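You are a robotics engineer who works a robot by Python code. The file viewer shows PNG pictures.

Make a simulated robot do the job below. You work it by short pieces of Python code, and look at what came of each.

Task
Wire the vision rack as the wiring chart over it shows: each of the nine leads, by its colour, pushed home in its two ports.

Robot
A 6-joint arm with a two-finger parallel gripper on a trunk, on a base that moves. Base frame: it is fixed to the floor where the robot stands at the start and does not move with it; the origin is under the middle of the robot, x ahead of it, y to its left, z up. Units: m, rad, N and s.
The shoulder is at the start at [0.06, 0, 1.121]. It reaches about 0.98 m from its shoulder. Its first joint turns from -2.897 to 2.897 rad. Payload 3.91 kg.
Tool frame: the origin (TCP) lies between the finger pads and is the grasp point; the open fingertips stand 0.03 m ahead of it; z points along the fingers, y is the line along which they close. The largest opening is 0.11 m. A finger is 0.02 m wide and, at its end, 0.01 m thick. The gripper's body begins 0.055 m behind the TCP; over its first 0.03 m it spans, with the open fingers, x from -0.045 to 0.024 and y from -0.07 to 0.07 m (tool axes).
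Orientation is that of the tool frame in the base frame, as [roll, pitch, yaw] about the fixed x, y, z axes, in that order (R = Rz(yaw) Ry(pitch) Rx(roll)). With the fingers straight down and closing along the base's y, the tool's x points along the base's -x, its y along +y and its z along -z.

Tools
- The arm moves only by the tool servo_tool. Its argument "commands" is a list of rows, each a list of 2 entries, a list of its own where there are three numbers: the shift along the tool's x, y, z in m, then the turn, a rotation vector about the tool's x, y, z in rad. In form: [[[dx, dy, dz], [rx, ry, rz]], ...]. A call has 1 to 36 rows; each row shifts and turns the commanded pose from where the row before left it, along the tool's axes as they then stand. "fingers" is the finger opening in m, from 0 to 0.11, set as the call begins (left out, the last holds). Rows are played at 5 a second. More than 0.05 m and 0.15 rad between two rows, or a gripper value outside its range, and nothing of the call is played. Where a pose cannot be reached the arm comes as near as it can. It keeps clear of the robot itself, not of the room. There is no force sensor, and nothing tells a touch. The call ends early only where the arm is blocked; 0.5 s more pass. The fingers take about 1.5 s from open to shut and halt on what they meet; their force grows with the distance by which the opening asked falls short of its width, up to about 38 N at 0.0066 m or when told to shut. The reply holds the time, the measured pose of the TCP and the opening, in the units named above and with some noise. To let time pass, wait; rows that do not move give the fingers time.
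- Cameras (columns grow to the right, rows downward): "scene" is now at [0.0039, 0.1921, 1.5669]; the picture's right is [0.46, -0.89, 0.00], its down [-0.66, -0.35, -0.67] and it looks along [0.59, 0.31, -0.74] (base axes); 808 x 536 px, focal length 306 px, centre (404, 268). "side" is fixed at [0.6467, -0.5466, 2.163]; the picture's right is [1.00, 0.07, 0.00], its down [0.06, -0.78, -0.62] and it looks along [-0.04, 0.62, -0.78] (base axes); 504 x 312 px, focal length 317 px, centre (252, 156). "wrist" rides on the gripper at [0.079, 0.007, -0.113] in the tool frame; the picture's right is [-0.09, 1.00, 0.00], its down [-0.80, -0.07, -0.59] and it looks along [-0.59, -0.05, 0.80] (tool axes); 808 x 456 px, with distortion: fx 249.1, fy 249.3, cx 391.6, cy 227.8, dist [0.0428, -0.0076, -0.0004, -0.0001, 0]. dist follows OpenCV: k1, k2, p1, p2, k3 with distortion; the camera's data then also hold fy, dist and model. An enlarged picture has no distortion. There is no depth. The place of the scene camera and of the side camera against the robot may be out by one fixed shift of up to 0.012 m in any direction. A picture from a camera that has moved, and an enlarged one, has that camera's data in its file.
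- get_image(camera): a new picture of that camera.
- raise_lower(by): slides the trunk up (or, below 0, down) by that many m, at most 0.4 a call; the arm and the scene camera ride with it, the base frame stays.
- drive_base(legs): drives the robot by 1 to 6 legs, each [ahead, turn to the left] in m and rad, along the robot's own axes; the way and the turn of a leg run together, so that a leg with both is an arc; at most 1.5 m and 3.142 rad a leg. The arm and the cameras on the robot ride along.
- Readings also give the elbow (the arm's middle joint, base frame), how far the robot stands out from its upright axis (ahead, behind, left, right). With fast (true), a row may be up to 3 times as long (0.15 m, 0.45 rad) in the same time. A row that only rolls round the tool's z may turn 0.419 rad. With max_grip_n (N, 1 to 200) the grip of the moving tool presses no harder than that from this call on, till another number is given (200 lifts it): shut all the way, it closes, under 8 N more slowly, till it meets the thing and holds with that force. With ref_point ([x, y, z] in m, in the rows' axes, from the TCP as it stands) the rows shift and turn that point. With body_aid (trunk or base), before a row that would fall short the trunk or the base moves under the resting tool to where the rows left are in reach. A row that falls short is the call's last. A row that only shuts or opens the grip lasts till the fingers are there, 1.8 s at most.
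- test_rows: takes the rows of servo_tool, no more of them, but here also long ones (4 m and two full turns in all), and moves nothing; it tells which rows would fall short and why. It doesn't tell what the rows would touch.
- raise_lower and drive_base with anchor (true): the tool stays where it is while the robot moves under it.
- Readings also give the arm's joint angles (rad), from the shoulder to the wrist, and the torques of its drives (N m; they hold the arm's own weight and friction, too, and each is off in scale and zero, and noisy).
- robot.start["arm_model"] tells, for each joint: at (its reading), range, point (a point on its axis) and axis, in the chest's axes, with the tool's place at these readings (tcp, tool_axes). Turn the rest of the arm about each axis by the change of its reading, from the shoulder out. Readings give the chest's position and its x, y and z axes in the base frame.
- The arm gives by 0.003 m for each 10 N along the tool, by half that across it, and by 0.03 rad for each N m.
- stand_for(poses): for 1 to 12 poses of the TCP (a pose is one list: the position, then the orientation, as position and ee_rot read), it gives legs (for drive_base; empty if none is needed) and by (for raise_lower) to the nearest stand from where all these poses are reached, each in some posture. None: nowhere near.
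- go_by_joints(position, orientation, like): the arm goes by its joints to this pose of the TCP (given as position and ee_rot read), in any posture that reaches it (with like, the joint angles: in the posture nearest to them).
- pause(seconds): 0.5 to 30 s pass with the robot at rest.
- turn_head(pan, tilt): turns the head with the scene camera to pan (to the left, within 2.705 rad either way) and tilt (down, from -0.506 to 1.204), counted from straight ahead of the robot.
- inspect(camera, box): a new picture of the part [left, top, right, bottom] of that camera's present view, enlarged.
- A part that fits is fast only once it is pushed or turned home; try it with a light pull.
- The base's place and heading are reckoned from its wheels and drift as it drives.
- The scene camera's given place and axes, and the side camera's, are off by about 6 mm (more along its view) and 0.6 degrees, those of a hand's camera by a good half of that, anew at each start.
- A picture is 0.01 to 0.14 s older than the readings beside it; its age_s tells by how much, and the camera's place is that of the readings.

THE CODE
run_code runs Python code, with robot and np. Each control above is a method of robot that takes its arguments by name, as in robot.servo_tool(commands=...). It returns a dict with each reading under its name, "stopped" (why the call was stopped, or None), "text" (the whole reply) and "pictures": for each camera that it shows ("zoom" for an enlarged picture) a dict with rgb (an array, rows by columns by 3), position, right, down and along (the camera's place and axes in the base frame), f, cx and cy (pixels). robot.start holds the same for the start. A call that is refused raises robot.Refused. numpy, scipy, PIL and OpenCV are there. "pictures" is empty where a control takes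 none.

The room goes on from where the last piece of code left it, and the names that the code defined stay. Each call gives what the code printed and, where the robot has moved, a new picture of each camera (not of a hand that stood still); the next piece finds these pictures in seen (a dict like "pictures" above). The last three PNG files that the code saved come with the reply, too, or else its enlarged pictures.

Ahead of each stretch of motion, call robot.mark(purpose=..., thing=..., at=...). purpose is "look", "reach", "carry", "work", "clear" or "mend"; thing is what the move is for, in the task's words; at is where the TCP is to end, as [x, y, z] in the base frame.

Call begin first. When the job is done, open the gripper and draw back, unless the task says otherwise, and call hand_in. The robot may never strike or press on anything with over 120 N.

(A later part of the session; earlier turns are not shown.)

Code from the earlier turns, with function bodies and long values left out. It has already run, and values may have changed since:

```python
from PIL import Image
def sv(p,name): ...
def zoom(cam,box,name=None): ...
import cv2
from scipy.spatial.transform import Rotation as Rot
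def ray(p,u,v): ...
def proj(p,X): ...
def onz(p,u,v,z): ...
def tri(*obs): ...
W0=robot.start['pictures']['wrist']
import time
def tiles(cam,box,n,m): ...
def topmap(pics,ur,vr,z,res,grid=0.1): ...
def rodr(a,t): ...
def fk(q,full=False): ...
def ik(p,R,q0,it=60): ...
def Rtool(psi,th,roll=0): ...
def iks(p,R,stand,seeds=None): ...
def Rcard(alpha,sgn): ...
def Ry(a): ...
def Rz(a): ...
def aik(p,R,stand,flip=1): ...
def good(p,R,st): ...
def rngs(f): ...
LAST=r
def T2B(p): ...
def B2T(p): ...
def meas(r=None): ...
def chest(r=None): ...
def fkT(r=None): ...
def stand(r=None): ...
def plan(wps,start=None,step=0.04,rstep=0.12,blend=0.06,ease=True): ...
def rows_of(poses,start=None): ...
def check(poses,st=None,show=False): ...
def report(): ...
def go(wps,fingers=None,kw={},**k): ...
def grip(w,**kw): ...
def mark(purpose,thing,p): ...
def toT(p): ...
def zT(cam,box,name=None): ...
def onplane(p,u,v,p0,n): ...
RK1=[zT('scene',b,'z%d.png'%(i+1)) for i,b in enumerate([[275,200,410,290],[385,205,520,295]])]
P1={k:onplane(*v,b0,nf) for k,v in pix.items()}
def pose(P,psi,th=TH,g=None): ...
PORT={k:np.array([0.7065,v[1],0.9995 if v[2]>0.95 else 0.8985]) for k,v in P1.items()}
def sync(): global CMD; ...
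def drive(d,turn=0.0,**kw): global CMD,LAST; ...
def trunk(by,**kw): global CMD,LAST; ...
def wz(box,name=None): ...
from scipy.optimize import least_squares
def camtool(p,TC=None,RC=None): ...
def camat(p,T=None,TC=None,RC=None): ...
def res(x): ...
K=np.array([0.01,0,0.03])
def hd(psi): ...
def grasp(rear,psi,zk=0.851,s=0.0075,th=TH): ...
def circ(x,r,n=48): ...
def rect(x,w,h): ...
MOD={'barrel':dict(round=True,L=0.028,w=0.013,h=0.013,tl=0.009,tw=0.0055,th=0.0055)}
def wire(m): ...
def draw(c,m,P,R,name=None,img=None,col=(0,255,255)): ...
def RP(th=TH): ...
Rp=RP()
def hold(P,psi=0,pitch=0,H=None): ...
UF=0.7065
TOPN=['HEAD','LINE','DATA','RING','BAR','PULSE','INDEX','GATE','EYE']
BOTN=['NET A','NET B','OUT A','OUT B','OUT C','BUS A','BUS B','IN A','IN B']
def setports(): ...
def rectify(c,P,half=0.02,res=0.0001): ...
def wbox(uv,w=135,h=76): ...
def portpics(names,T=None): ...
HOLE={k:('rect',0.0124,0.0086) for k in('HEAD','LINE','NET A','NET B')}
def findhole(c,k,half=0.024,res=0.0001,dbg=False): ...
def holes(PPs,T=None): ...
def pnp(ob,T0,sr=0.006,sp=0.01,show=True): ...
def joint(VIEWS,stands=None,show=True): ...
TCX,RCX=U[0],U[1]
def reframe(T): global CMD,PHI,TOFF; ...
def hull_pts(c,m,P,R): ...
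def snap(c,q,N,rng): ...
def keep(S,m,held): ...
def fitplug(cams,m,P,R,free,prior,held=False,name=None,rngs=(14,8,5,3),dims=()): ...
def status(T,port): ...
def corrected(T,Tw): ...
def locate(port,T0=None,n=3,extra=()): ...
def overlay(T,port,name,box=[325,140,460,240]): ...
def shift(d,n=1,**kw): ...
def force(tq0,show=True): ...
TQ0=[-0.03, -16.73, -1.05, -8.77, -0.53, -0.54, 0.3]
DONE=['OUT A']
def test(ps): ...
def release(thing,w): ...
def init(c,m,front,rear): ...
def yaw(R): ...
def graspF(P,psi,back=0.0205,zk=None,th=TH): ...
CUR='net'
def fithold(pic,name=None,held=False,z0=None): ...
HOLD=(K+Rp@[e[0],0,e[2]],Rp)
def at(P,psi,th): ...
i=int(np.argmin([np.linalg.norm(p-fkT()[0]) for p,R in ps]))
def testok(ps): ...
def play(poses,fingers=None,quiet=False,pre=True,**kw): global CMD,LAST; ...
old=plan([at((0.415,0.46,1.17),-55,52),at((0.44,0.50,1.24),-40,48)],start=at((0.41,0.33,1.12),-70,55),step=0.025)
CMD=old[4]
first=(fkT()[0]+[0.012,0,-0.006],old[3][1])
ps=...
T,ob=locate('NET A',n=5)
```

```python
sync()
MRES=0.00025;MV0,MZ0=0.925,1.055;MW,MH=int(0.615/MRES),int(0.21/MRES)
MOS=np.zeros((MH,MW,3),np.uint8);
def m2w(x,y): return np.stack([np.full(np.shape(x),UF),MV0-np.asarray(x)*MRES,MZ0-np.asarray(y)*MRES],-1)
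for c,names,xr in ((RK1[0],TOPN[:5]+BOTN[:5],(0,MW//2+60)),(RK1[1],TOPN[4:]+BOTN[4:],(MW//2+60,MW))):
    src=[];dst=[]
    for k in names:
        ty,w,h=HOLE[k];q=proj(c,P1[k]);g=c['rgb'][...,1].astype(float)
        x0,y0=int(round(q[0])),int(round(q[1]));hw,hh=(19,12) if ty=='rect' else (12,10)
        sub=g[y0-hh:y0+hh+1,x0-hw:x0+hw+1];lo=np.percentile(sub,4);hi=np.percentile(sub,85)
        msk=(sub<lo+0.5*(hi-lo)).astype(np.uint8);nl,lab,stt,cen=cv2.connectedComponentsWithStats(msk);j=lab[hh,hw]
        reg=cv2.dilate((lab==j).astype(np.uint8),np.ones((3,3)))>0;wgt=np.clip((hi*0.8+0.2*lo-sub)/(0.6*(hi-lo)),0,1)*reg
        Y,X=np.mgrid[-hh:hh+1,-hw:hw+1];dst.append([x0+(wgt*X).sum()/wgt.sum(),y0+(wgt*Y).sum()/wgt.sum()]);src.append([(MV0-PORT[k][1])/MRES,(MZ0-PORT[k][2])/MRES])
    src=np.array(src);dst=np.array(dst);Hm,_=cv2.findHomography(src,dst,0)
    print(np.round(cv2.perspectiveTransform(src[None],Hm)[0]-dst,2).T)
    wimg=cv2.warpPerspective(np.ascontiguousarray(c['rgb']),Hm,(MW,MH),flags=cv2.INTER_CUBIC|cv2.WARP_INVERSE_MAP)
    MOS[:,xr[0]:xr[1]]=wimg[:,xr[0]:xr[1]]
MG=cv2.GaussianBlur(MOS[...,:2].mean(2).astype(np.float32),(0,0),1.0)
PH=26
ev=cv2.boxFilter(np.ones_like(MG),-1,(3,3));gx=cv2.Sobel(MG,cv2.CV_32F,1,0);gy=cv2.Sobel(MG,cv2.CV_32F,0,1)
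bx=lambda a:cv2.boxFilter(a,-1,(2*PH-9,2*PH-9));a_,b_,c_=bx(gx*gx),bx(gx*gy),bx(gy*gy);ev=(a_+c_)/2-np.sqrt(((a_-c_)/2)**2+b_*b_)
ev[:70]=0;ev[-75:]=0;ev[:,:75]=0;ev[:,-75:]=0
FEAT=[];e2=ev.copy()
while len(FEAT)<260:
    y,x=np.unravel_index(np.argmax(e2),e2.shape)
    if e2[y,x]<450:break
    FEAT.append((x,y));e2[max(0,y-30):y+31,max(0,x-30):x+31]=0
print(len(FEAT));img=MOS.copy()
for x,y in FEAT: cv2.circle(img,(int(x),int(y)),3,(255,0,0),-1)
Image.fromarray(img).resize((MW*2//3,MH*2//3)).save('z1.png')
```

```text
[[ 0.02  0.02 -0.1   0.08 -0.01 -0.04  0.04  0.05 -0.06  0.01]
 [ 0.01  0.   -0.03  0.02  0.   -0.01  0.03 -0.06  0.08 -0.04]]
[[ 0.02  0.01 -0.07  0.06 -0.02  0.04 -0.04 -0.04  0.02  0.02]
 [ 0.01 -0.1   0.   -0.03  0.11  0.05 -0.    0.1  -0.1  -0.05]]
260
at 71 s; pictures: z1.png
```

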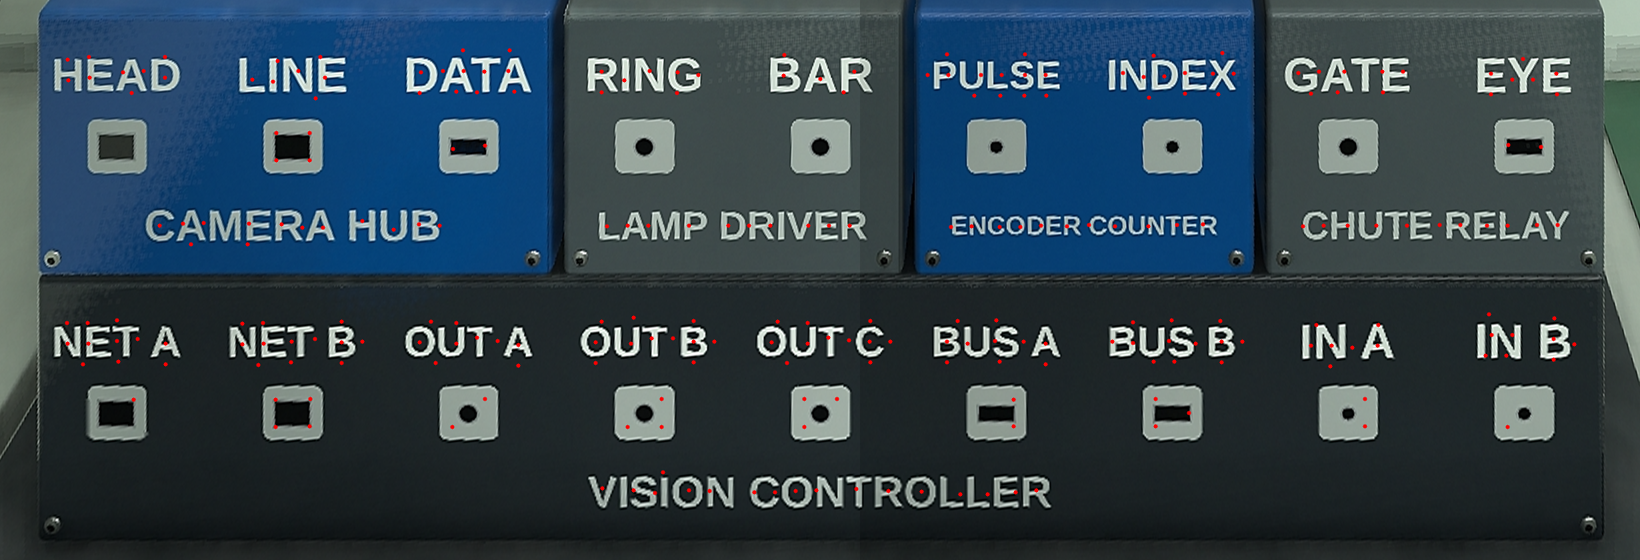

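```python
for k in PORT:
    cx,cy=(MV0-PORT[k][1])/MRES,(MZ0-PORT[k][2])/MRES
    for dx,dy in((0,0),(-38,-34),(38,-34),(-38,34),(38,34)): FEAT.append((int(round(cx+dx)),int(round(cy+dy))))
FX=m2w(*np.array(FEAT,float).T)
TILES=[[0,130,270,282],[180,130,450,282],[360,130,630,282],[538,130,808,282],[0,270,270,422],[538,270,808,422]]
def patch(c,x,y,r):
    A,B=np.meshgrid(np.arange(x-r,x+r+1),np.arange(y-r,y+r+1));q=proj(c,m2w(A.ravel(),B.ravel())).reshape(A.shape+(2,)).astype(np.float32)
    return cv2.remap(c['g'],q[...,0],q[...,1],cv2.INTER_LINEAR,borderMode=cv2.BORDER_REPLICATE)
def match(tl,T,sr,thr):
    out=[];cs=[]
    for p in tl:
        c=camat(p,T);c['g']=p['g'];cs.append(c)
    Q=np.array([proj(c,FX) for c in cs]);mg=np.minimum(np.minimum(Q[...,0],807-Q[...,0]),np.minimum(Q[...,1],454-Q[...,1]))
    dep=(FX-cs[0]['position'])@cs[0]['along']
    for i,(x,y) in enumerate(FEAT):
        j=int(np.argmax(mg[:,i]))
        if mg[j,i]<25 or dep[i]<0.04: continue
        g=cv2.GaussianBlur(patch(cs[j],x,y,PH+sr),(0,0),1.3);t=MG[y-PH:y+PH+1,x-PH:x+PH+1]
        m=cv2.matchTemplate(g,t,cv2.TM_CCOEFF_NORMED);_,sc,_,(lx,ly)=cv2.minMaxLoc(m)
        if sc<thr or lx in(0,2*sr) or ly in(0,2*sr) or g[ly:ly+2*PH+1,lx:lx+2*PH+1].std()<6: continue
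        sx=0.5*(m[ly,lx-1]-m[ly,lx+1])/(m[ly,lx-1]-2*sc+m[ly,lx+1]);sy=0.5*(m[ly-1,lx]-m[ly+1,lx])/(m[ly-1,lx]-2*sc+m[ly+1,lx])
        uv=proj(cs[j],m2w(x+lx+sx-sr,y+ly+sy-sr));out.append((i,(uv-[tl[j]['cx'],tl[j]['cy']])/tl[j]['f']))
    return out
def solveT(ms,T0,Ti,fs):
    X=FX[[i for i,_ in ms]];U_=np.array([u for _,u in ms])
    def po(x): return T0[0]+x[:3],Rot.from_rotvec(x[3:]).as_matrix()@T0[1]
    def f(x):
        P,R=po(x);c=(X-P-R@TCX)@(R@RCX);d=(c[:,:2]/c[:,2:]-U_)*c[:,2:]/0.0001
        return np.r_[d.ravel(),x[:3]/0.02,x[3:]/0.005]
    x0=np.r_[Ti[0]-T0[0],Rot.from_matrix(Ti[1]@T0[1].T).as_rotvec()]
    s=least_squares(f,x0,loss='cauchy',f_scale=fs,x_scale=1e-3);r=np.linalg.norm(s.fun[:-6].reshape(-1,2),axis=1)
    return po(s.x),s.x,r
def loc(T0=None,wide=False,show=True):
    T0=T0 or fkT();tl=[zT('wrist',b) for b in TILES]
    for p in tl: p['g']=p['rgb'][...,:2].mean(2).astype(np.float32)
    T=T0
    for sr,thr,fs in ([(64,0.88,30),(24,0.88,10)] if wide else [(24,0.88,10)])+[(8,0.92,2),(5,0.93,1.5)]:
        ms=match(tl,T,sr,thr);T,x,r=solveT(ms,T0,T,fs)
    if show: print('loc n %d inl %d med %.2f mm'%(len(r),(r<3).sum(),np.median(r)*0.1),'T-CMD mm',np.round((T[0]-CMD[0])*1e3,2),'mrad',np.round(Rot.from_matrix(T[1]@CMD[1].T).as_rotvec()*1e3,1))
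    return T
t0=time.time();T=loc(wide=True);print(time.time()-t0);status(T,'NET A')
T2,ob=locate('NET A',T0=T,n=5);status(T2,'NET A')
```

```text
loc n 3 inl 0 med 0.99 mm T-CMD mm [-0. -0. -0.] mrad [ 0. -0. -0.]
7.4618096351623535
NET A tip-port mm [-16.19 -17.45  -2.93] face gap 27.19 roll,pitch,yaw deg [ 0.31  0.23 -1.25]
pnp ['OUT B', 'OUT C', 'BUS A'] dp mm [-0.35  0.11 -1.3 ] dr mrad [ 1.2  0.  -1.1] rms px 0.24
NET A tip-port mm [-16.54 -17.36  -4.23] face gap 27.53 roll,pitch,yaw deg [ 0.38  0.23 -1.31]
at 71 s; pictures: 236_zoom.png, 237_zoom.png, 238_zoom.png
```

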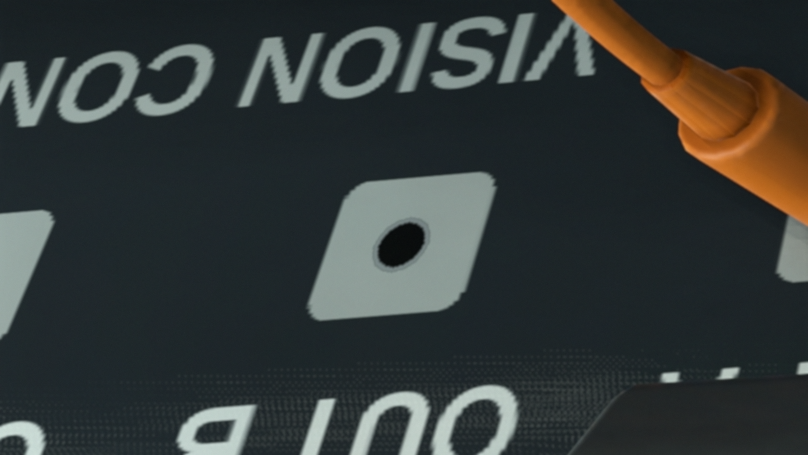

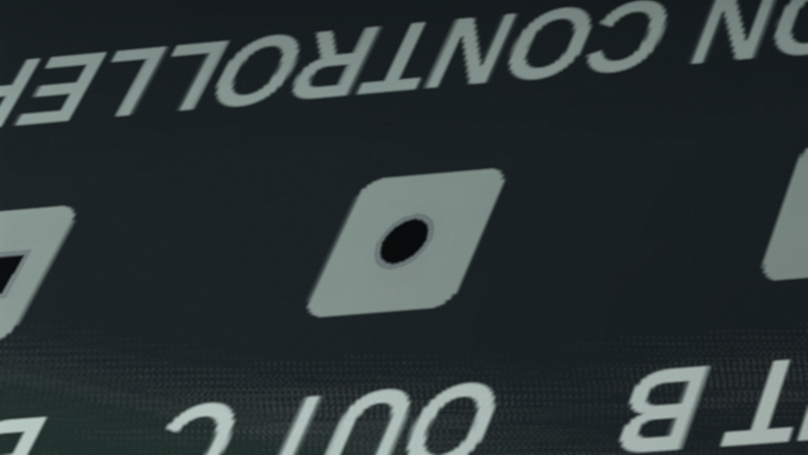

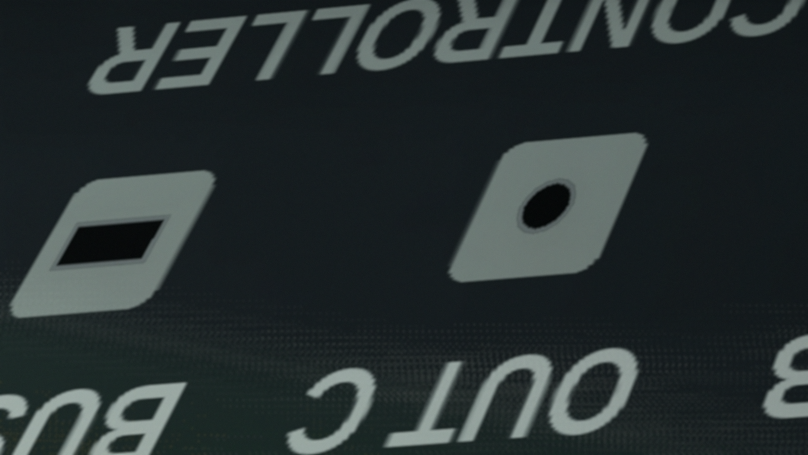

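```python
def solveT(ms,T0,Ti,fs):
    X=FX[[i for i,_ in ms]];U_=np.array([u for _,u in ms])
    x0=np.r_[Ti[0]-T0[0],Rot.from_matrix(Ti[1]@T0[1].T).as_rotvec()]
    def po(x): return T0[0]+x[:3],Rot.from_rotvec(x[3:]).as_matrix()@T0[1]
    def f(y):
        x=x0+y;P,R=po(x);c=(X-P-R@TCX)@(R@RCX);d=(c[:,:2]/c[:,2:]-U_)*c[:,2:]/0.0001
        return np.r_[d.ravel(),x[:3]/0.02,x[3:]/0.005]
    s=least_squares(f,np.zeros(6),loss='cauchy',f_scale=fs,x_scale=1e-3);r=np.linalg.norm(s.fun[:-6].reshape(-1,2),axis=1)
    return po(x0+s.x),x0+s.x,r
T=loc(wide=True);status(T,'NET A');a1=overlay(T,'NET A','z1.png',box=[325,140,460,250])
```

```text
loc n 82 inl 75 med 0.06 mm T-CMD mm [ 0.28 -0.31 -0.92] mrad [ 0.9  3.5 -3.1]
NET A tip-port mm [-16.   -17.86  -3.99] face gap 27.00 roll,pitch,yaw deg [ 0.36  0.43 -1.43]
at 71 s; pictures: z1.png
```

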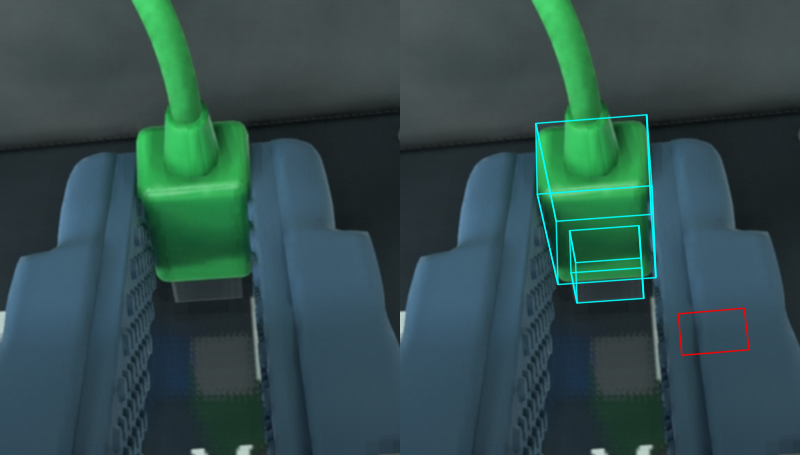

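```python
def approach(port,T,gap=0.004,name='z1.png'):
    global TQ0
    go([corrected(T,hold(PORT[port]-[MOD[CUR]['tl']+gap,0,0]))],step=0.015,kw=dict(quiet=True))
    T=loc();status(T,port);TQ0=LAST['joint torques'];p=overlay(T,port,name);return T,p
T,a2=approach('NET A',T)
H=fitplug([camtool(a2)],MOD[CUR],*HOLD,[0,1,2,4,5],[.003,.003,.002,.02,.02],held=True,name='z2.png');print(Rp.T@(H[0]-K)*1e3)
```

```text
loc n 87 inl 83 med 0.05 mm T-CMD mm [ 0.02  0.2  -1.15] mrad [-1.6  2.5 -2.9]
NET A tip-port mm [-4.24  0.46 -0.18] face gap 15.24 roll,pitch,yaw deg [-0.14 -0.06  0.01]
fit [-0.56 -0.1   0.43  4.2  -1.57] inl 72/72
[21.0147 -0.1038  5.4131]
at 72 s; pictures: scene, wrist, side, z1.png, z2.png
```

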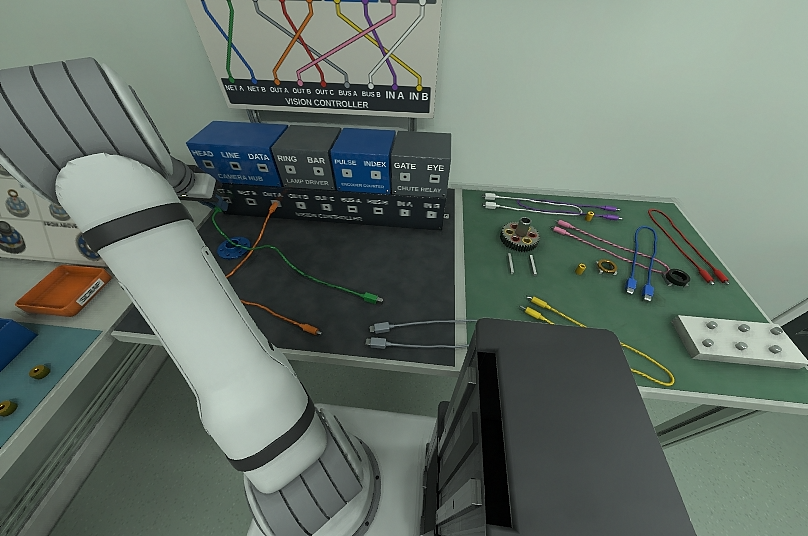

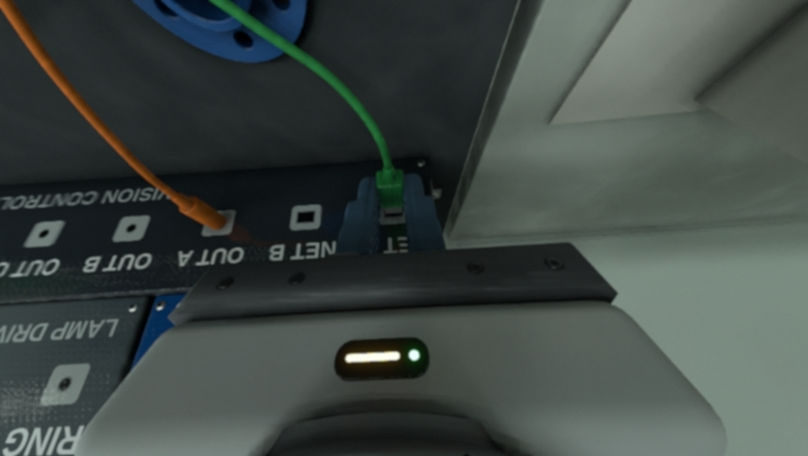

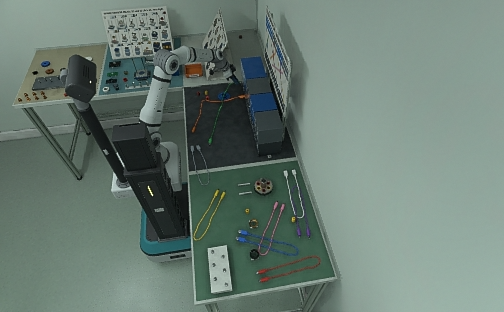

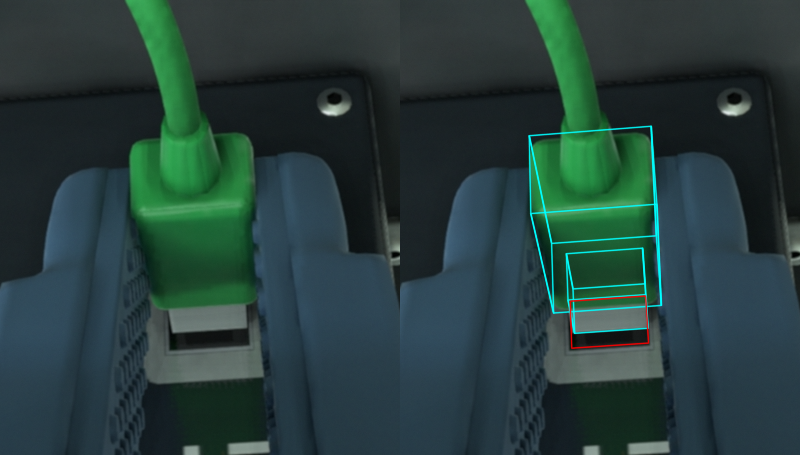

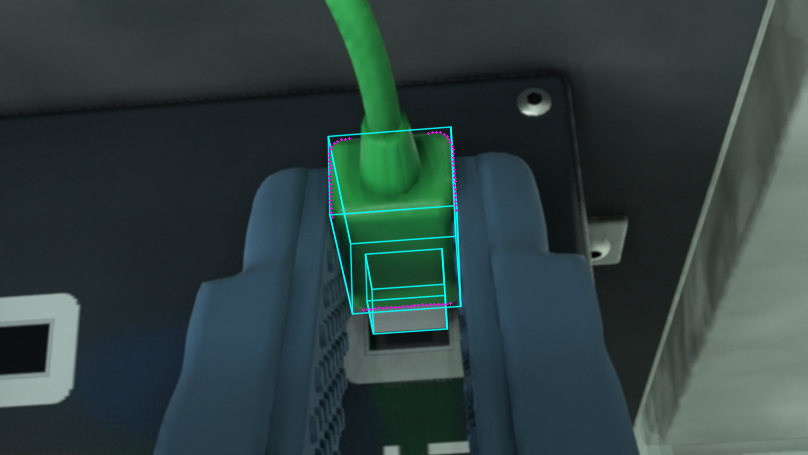

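```python
HOLD=(K+Rp@[0.0213,-0.0001,0.0052],Rp)
def gapof(T,port): return PORT[port][0]-(T[0]+T[1]@HOLD[0])[0]
def enter(port,T,thing):
    mark('work',thing,hold(PORT[port])[0]);tl=MOD[CUR]['tl']
    play([corrected(T,hold(PORT[port]-[tl+d,0,0])) for d in(0.002,-0.001,-0.0045)],quiet=True)
    T=loc();status(T,port);force(TQ0);return T
def home(port,T,over=0.008):
    g=gapof(T,port);lag=CMD[0][0]-T[0][0]-LAG0
    d=g-lag+over;shift([d,0,0],max(2,int(np.ceil(d/0.004))),quiet=True)
    T=loc();status(T,port);force(TQ0);return T
def pull(port,T,by=0.0016):
    lag=CMD[0][0]-T[0][0]-LAG0;shift([-(lag+by),0,0],2,quiet=True)
    T=loc();status(T,port);force(TQ0);return T
LAG0=CMD[0][0]-T[0][0]
T=enter('NET A',T,'green lead, plug into NET A');overlay(T,'NET A','z1.png')
if gapof(T,'NET A')<MOD[CUR]['tl']-0.0023:
    T=home('NET A',T);overlay(T,'NET A','z2.png')
```

```text
loc n 90 inl 86 med 0.05 mm T-CMD mm [-2.2   0.54 -0.28] mrad [-5.7  4.8 -3.8]
NET A tip-port mm [2.22 0.2  0.78] face gap 8.78 roll,pitch,yaw deg [-0.23  0.13 -0.05]
force on plug N [ 4.8  1.5 -1.4]
at 73 s; pictures: scene, wrist, side, z1.png
```

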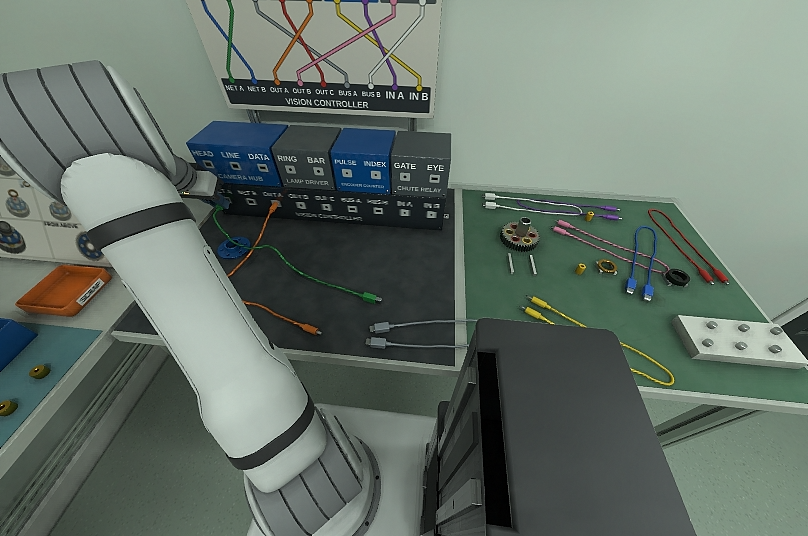

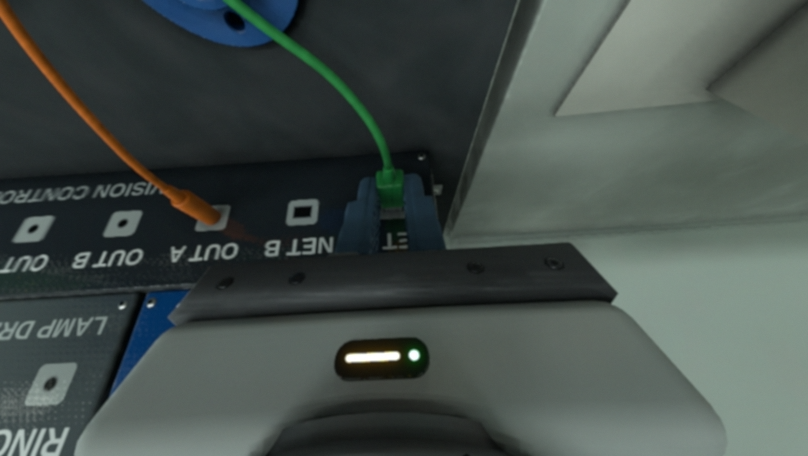

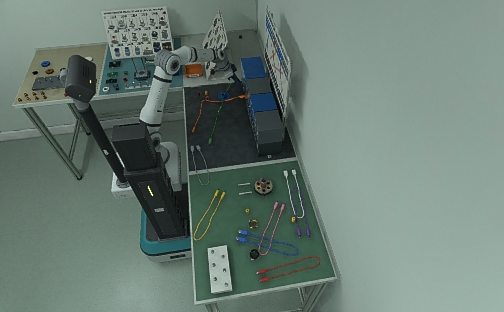

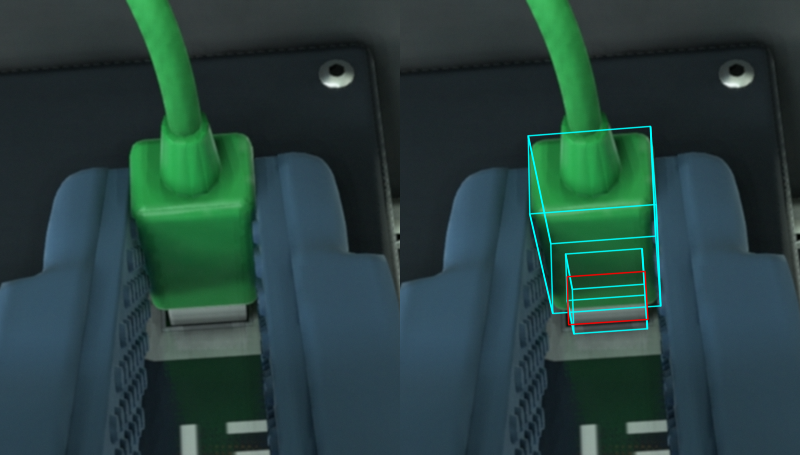

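```python
T=home('NET A',T,over=0.007);overlay(T,'NET A','z1.png');report()
```

```text
loc n 86 inl 81 med 0.05 mm T-CMD mm [-7.05  0.47 -0.25] mrad [-6.6 10.5 -2.6]
NET A tip-port mm [10.79  0.15  0.59] face gap 0.21 roll,pitch,yaw deg [-0.28  0.46  0.02]
force on plug N [17.3  1.8 -1.1]
t 73.5 cmd [0.6859 0.8814 0.9269] meas-cmd mm [-7.1  1.9 -0.2] fk-cmd [-6.9  1.   1.7] rot mrad [-8.2  7.  -0.3] w 0.0151 
  q [0.81, 0.555, 0.0, 1.518, -0.527, 0.75, 1.087] tq [6.03, -20.64, -1.33, -13.8, -2.43, -2.46, 0.21] stand [ 0.1534  0.4191 90.0015  0.9305] stopped None
at 74 s; pictures: scene, wrist, side, z1.png
```

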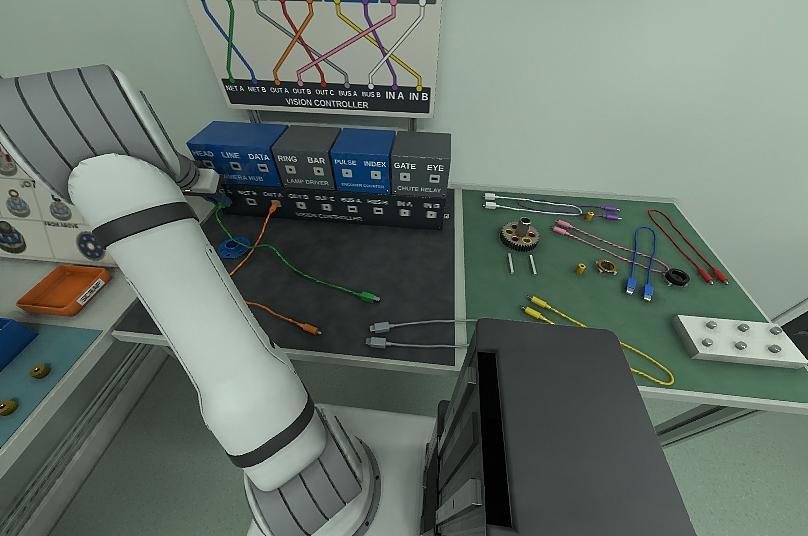

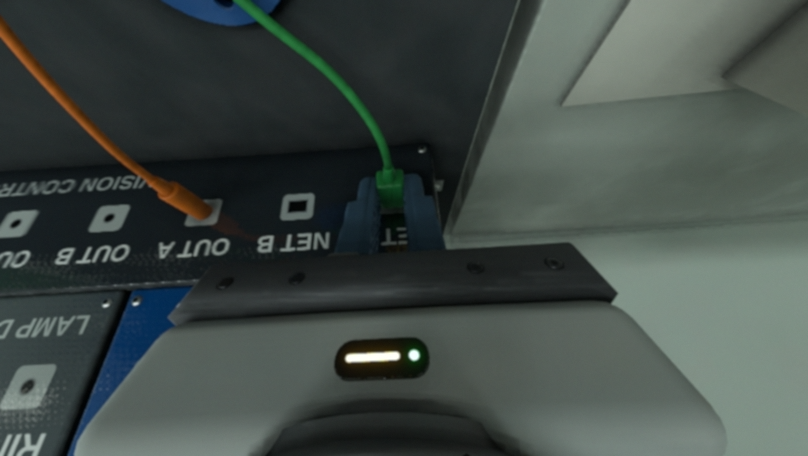

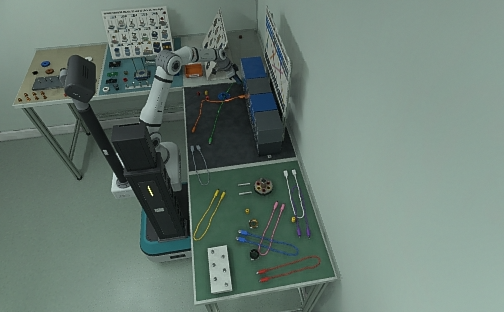

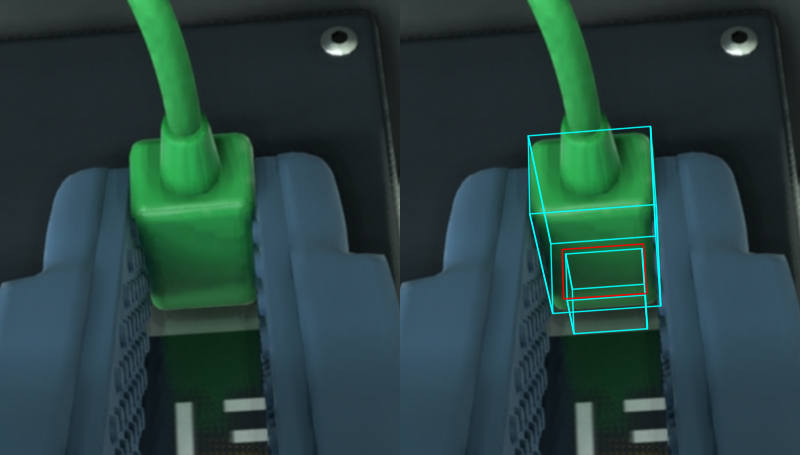

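```python
def confirm(port,T,more=0.0025):
    g0=gapof(T,port);shift([more,0,0],1,quiet=True);T=loc(show=False);status(T,port);force(TQ0);g1=gapof(T,port)
    return T,g0-g1
T,adv=confirm('NET A',T);print('advanced',adv)
if adv<0.0004:
    g=gapof(T,'NET A');T=pull('NET A',T);print('came out by',gapof(T,'NET A')-g)
overlay(T,'NET A','z1.png');
```

```text
NET A tip-port mm [10.83  0.15  0.56] face gap 0.17 roll,pitch,yaw deg [-0.33  0.88 -0.06]
force on plug N [25.   2.  -1.9]
advanced 4.742366231813566e-05
loc n 86 inl 81 med 0.06 mm T-CMD mm [ 1.05  0.37 -0.7 ] mrad [-3.7 -2.7 -2.4]
NET A tip-port mm [10.8   0.14  0.65] face gap 0.20 roll,pitch,yaw deg [-0.12 -0.29  0.03]
force on plug N [-3.5  0.1 -1.4]
came out by 3.7530382166028886e-05
at 75 s; pictures: scene, wrist, side, z1.png
```

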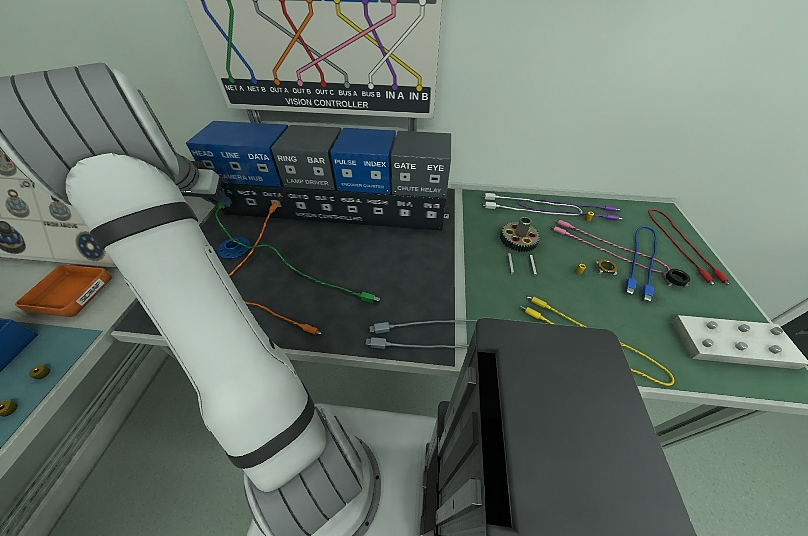

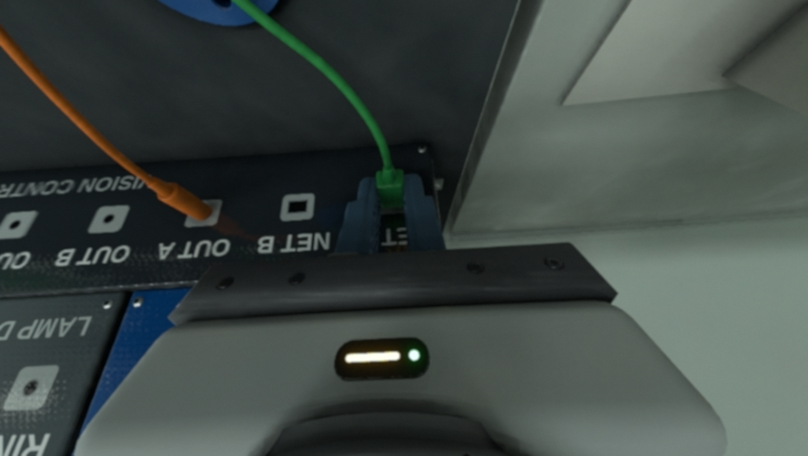

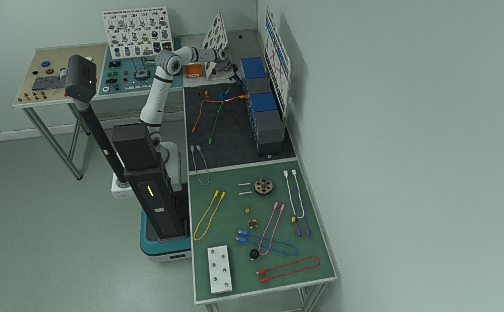

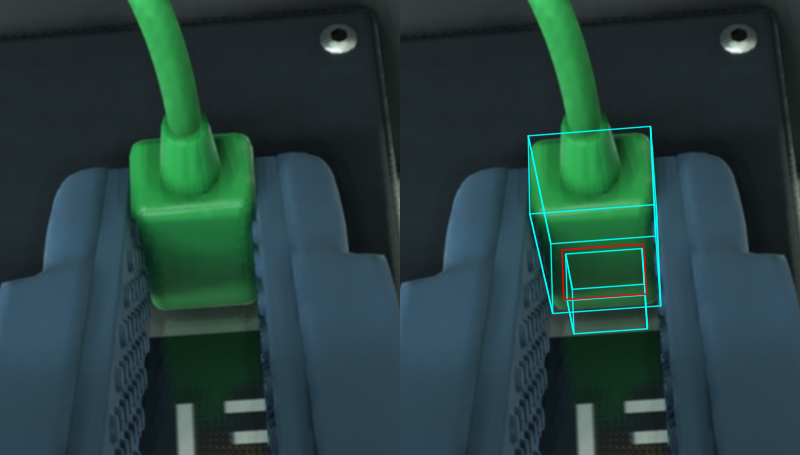

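```python
DONE.append('NET A');BIAS={'net':np.array([0.5,-0.15,-0.8])*1e-3}
release('green lead, plug in NET A',0.026)
s1=zT('scene',[335,275,470,365],'z1.png')
```

```text
at 76 s; pictures: scene, wrist, side, z1.png
```

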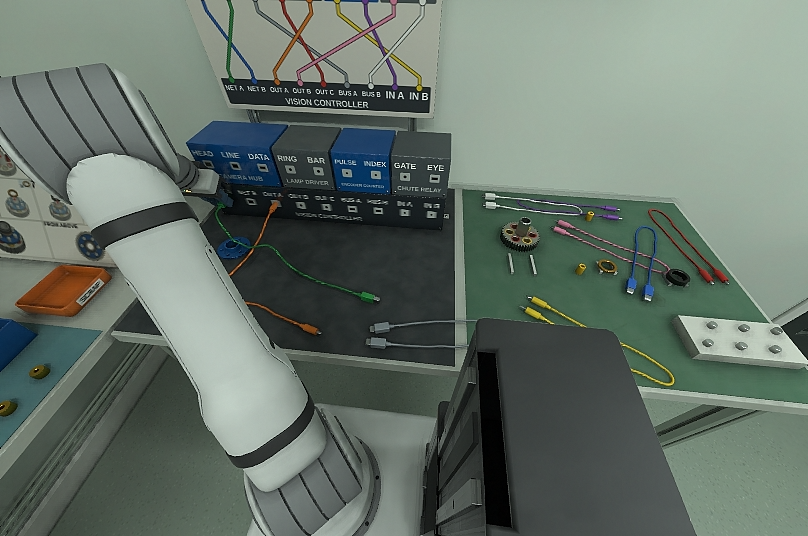

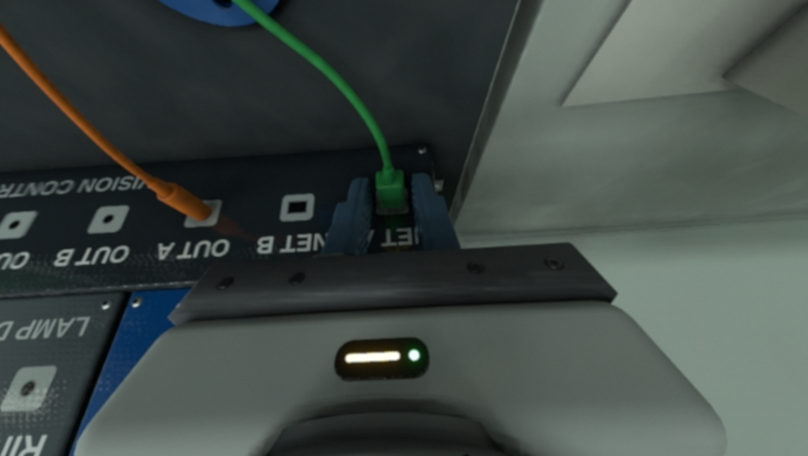

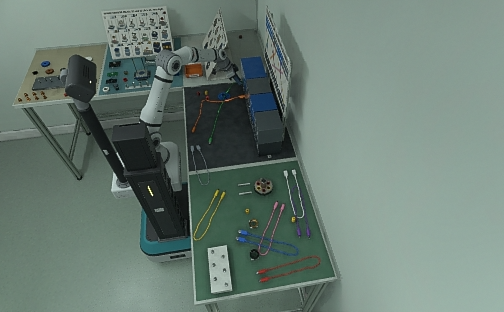

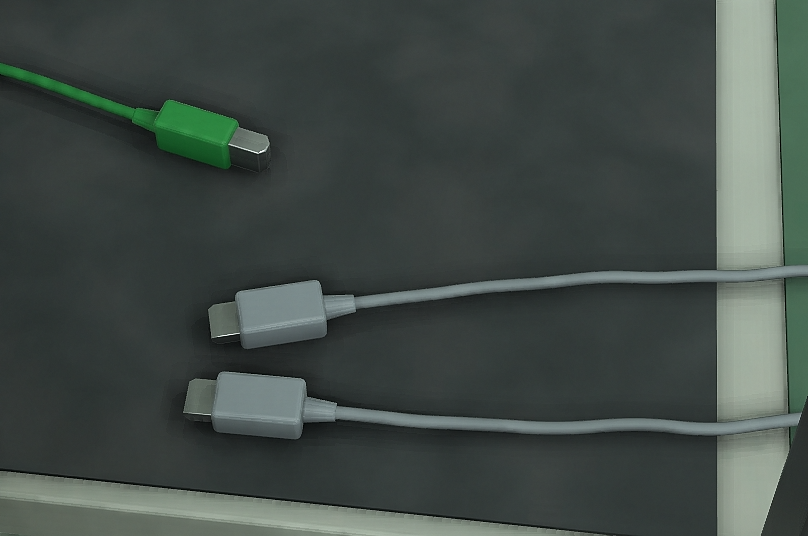

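```python
MOD['usb']=dict(round=False,L=0.027,w=0.018,h=0.012,tl=0.010,tw=0.0126,th=0.005,b=0.0015)
def keep(S,m,held,side=False):
    k=~((S[:,0]<-m['L']+0.002)&(np.abs(S[:,1])<0.0048)&(S[:,2]<0))
    k&=~((S[:,0]>-0.002)&(np.abs(S[:,1])<(m['tw']/2+0.0005))&(S[:,2]>0)&bool(m['round']))
    if held: k&=~((np.abs(S[:,1])>m['w']/2-0.0013)&(S[:,0]>-m['L']+0.0035)&(S[:,0]<-0.0001))
    return k
m=MOD['net']
for nm,mm_ in(('flat',m),('side',dict(m,w=m['h'],h=m['w'],tw=m['th'],th=m['tw']))):
    P,R=init(s1,mm_,(232,131),(165,111));P,R,_=fitplug([s1],mm_,P,R,[0,1,5],[.005,.005,.2],name='g_%s.png'%nm);print(nm,P,yaw(R))
m=MOD['usb'];CUR='usb'
P,R=init(s1,m,(238,307),(323,298));P,R,mm=fitplug([s1],m,P,R,[0,1,5],[.005,.005,.2,.002,.002],name='z1.png',dims=('L','w'));print(P,yaw(R),mm)
Image.fromarray(np.hstack([np.array(Image.open('g_%s.png'%n))[70:200,120:300] for n in('flat','side')]+[np.array(Image.open('z1.png'))[250:380,190:370]])).resize((1620,390),Image.BICUBIC).save('z1.png')
pg,Rg=graspF(P,yaw(R));PG=(P,R)
up1=(CMD[0]-0.05*CMD[1][:,2]+[-0.01,0,0],CMD[1])
ps=plan([up1,((0.53,0.60,1.0),Rtool(35,65)),(pg-0.06*Rg[:,2],Rg)]);check(ps);testok(ps+plan([(pg,Rg)],start=ps[-1]));check(plan([(pg,Rg)],start=ps[-1]));
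```

```text
fit [-1.56 -0.91 -0.38] inl 68/131
flat [0.4634 0.4636 0.8573] -102.96479210269894
fit [-1.57 -0.06 -5.39] inl 121/131
side [0.4613 0.4625 0.8593] -103.25206272635484
fit [ 0.43  1.22 52.05  0.52 -2.15] inl 136/140
[0.3938 0.4475 0.8573] 106.85950689596129 {'round': False, 'L': np.float64(0.0275210259009732), 'w': np.float64(0.015854787575425716), 'h': 0.012, 'tl': 0.01, 'tw': 0.0126, 'th': 0.005, 'b': 0.0015}
n 22 dmax 0.604 qmin [ 0.78 -0.2   1.55 -0.53  0.57 -2.61] qmax [2.14 0.52 2.35 0.58 1.28 1.11] dq [0.1  0.09 0.12 0.14 0.07 0.27] 
n 2 dmax 0.362 qmin [ 2.08  0.03  2.37  0.37  1.1  -2.64] qmax [ 2.11  0.05  2.42  0.4   1.18 -2.63] dq [0.03 0.03 0.05 0.03 0.08 0.01]
at 76 s; pictures: scene, wrist, side, g_flat.png, g_side.png, z1.png
```

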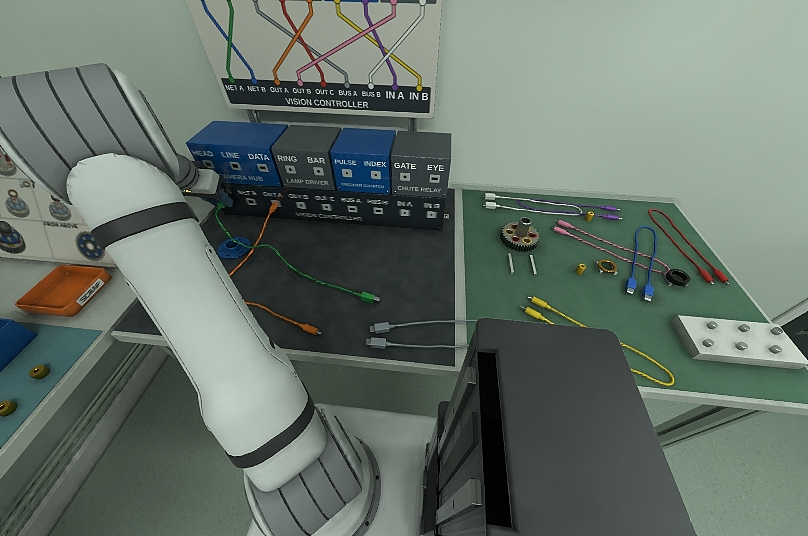

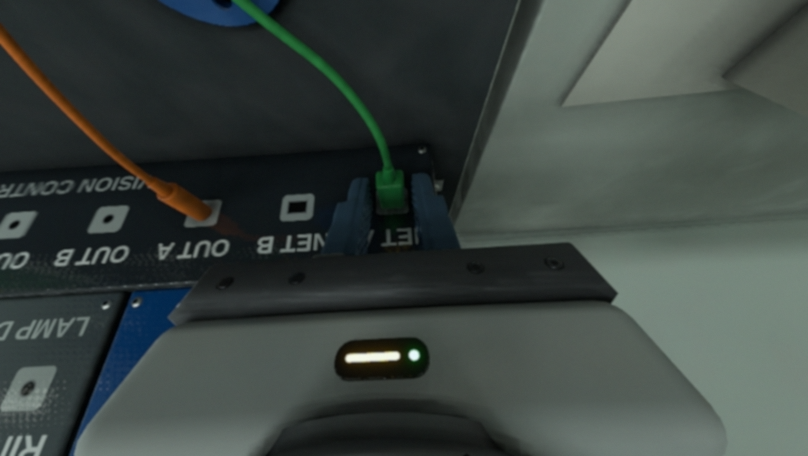

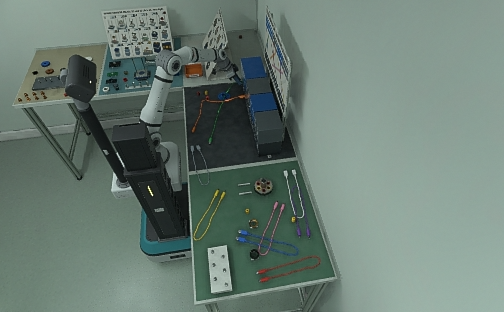

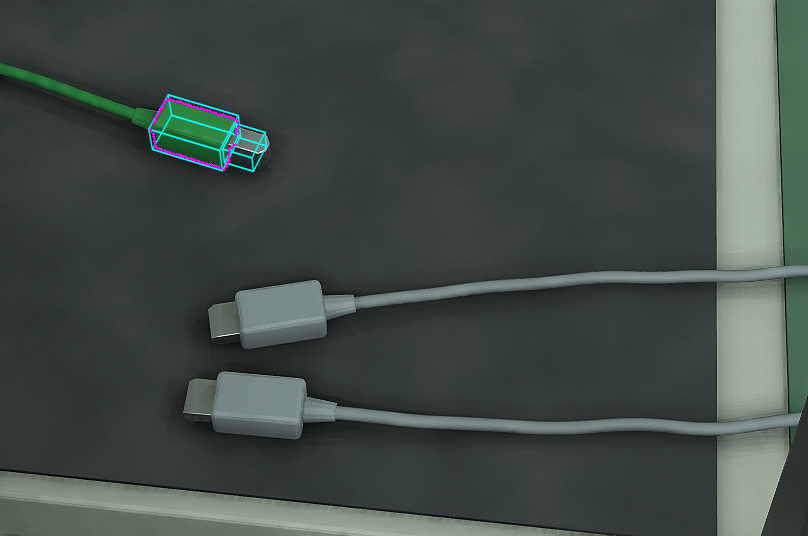

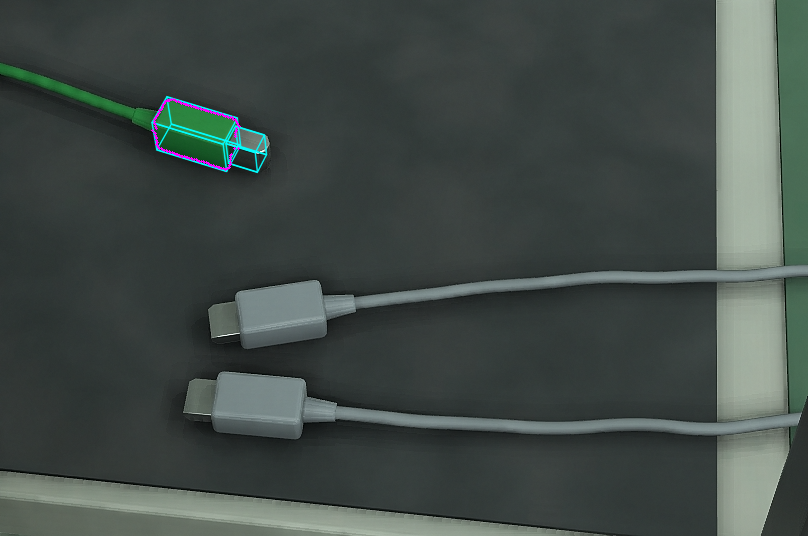

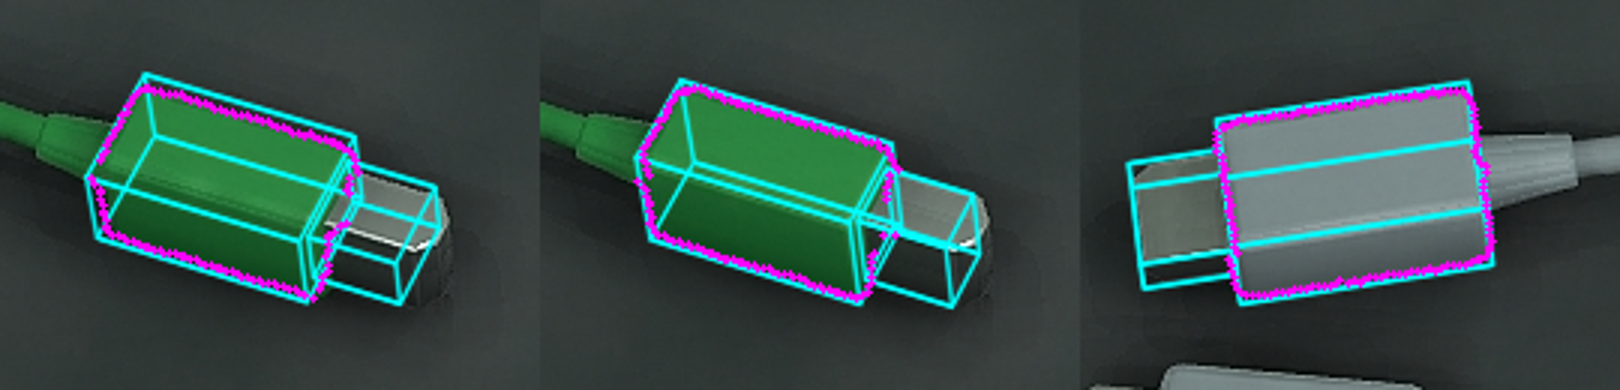

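```python
MOD['usb'].update(L=0.027,w=0.016)
def zoomon(P,w=135,h=90,name=None):
    uv=proj(camat(W0,CMD),P);return wz(wbox(uv,w,h),name)
def refit(P,R,name='z1.png',wide=False,m=None):
    m=m or MOD[CUR];p=zoomon(P-R[:,0]*0.012);c=camat(p)
    P,R,_=fitplug([c],m,P,R,[0,1,5],[.01,.01,.1],name=name,rngs=(40,25,14,8,5,3) if wide else (14,8,5,3));print(P,yaw(R));return P,R,p
mark('reach','grey lead, first plug',pg)
play(ps,0.024)
P,R,w1=refit(*PG,wide=True)
```

```text
t 80.5 cmd [0.4103 0.3931 0.9351] meas-cmd mm [-1.   0.  -1.7] fk-cmd [-0.3  0.3 -0. ] rot mrad [-0.9 -2.6 -3. ] w 0.0236 
  q [2.143, 0.002, 0.0, 2.297, 0.344, 1.274, -2.611] tq [-0.08, -9.46, -0.94, -6.99, 0.05, 0.23, 0.23] stand [ 0.1541  0.4197 90.0015  0.9308] stopped None
fit [-0.19 -5.43  5.14] inl 85/101
[0.3991 0.4489 0.8573] 107.15388238876295
at 80 s; pictures: scene, wrist, side, z1.png
```

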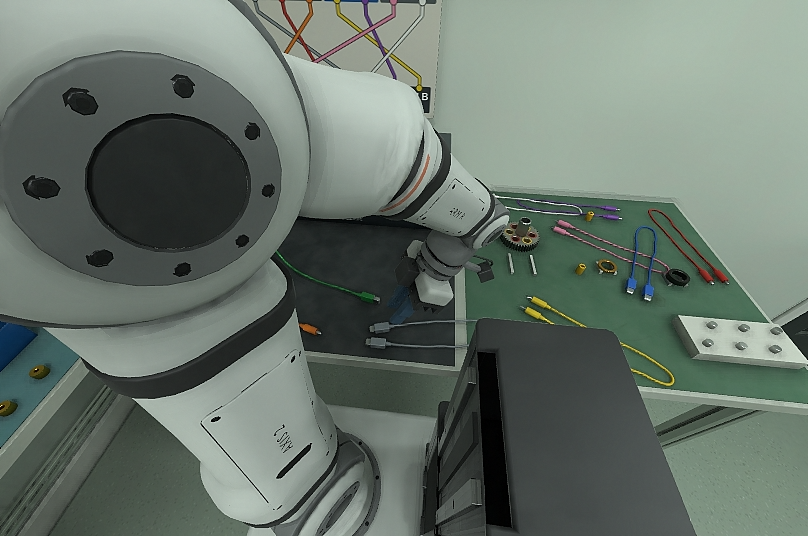

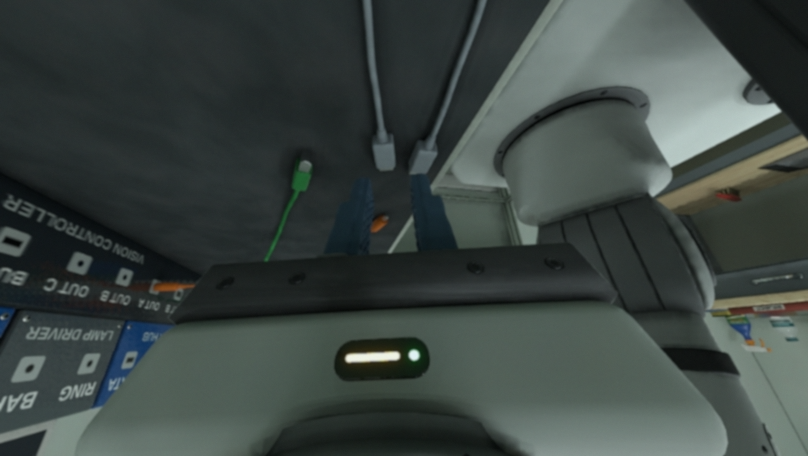

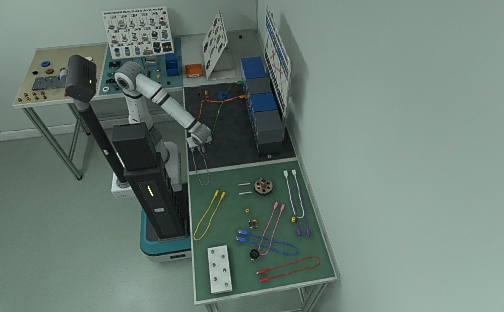

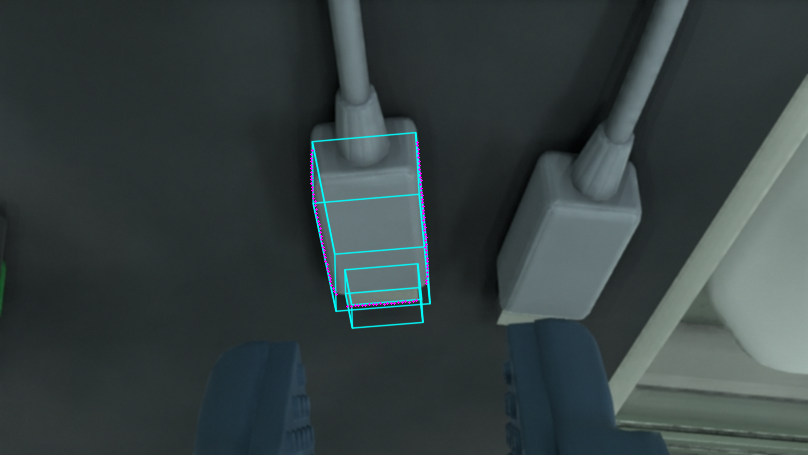

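```python
c=camat(w1);ims=[c['rgb'][60:360,260:480]]
for h in (0.009,0.010,0.011):
    m=dict(MOD['usb'],h=h);P,R=init(c,m,(383,293),(364,168))
    P,R,mm=fitplug([c],m,P,R,[0,1,5],[.003,.003,.1,.002,.002],name='z1.png',dims=('L','w'),rngs=(6,4,3));print(h,P,yaw(R),mm['L'],mm['w']);ims.append(np.array(Image.open('z1.png'))[60:360,260:480])
Image.fromarray(np.hstack(ims)).resize((1760,600),Image.BICUBIC).save('z1.png')
```

```text
fit [  1.64  -0.52 -13.16   3.12   0.55] inl 109/109
0.009 [0.3994 0.4491 0.8558] 106.3891301250482 0.030121703003756453 0.01655139179278709
fit [  1.53  -0.52 -12.65   2.92   0.4 ] inl 118/119
0.01 [0.3997 0.4478 0.8563] 106.41866475205875 0.02992316469961088 0.01639751574326684
fit [  1.43  -0.51 -11.23   1.63   0.27] inl 116/119
0.011 [0.4    0.4465 0.8568] 106.49955968638126 0.028632968244646492 0.016265023620889288
at 80 s; pictures: z1.png
```

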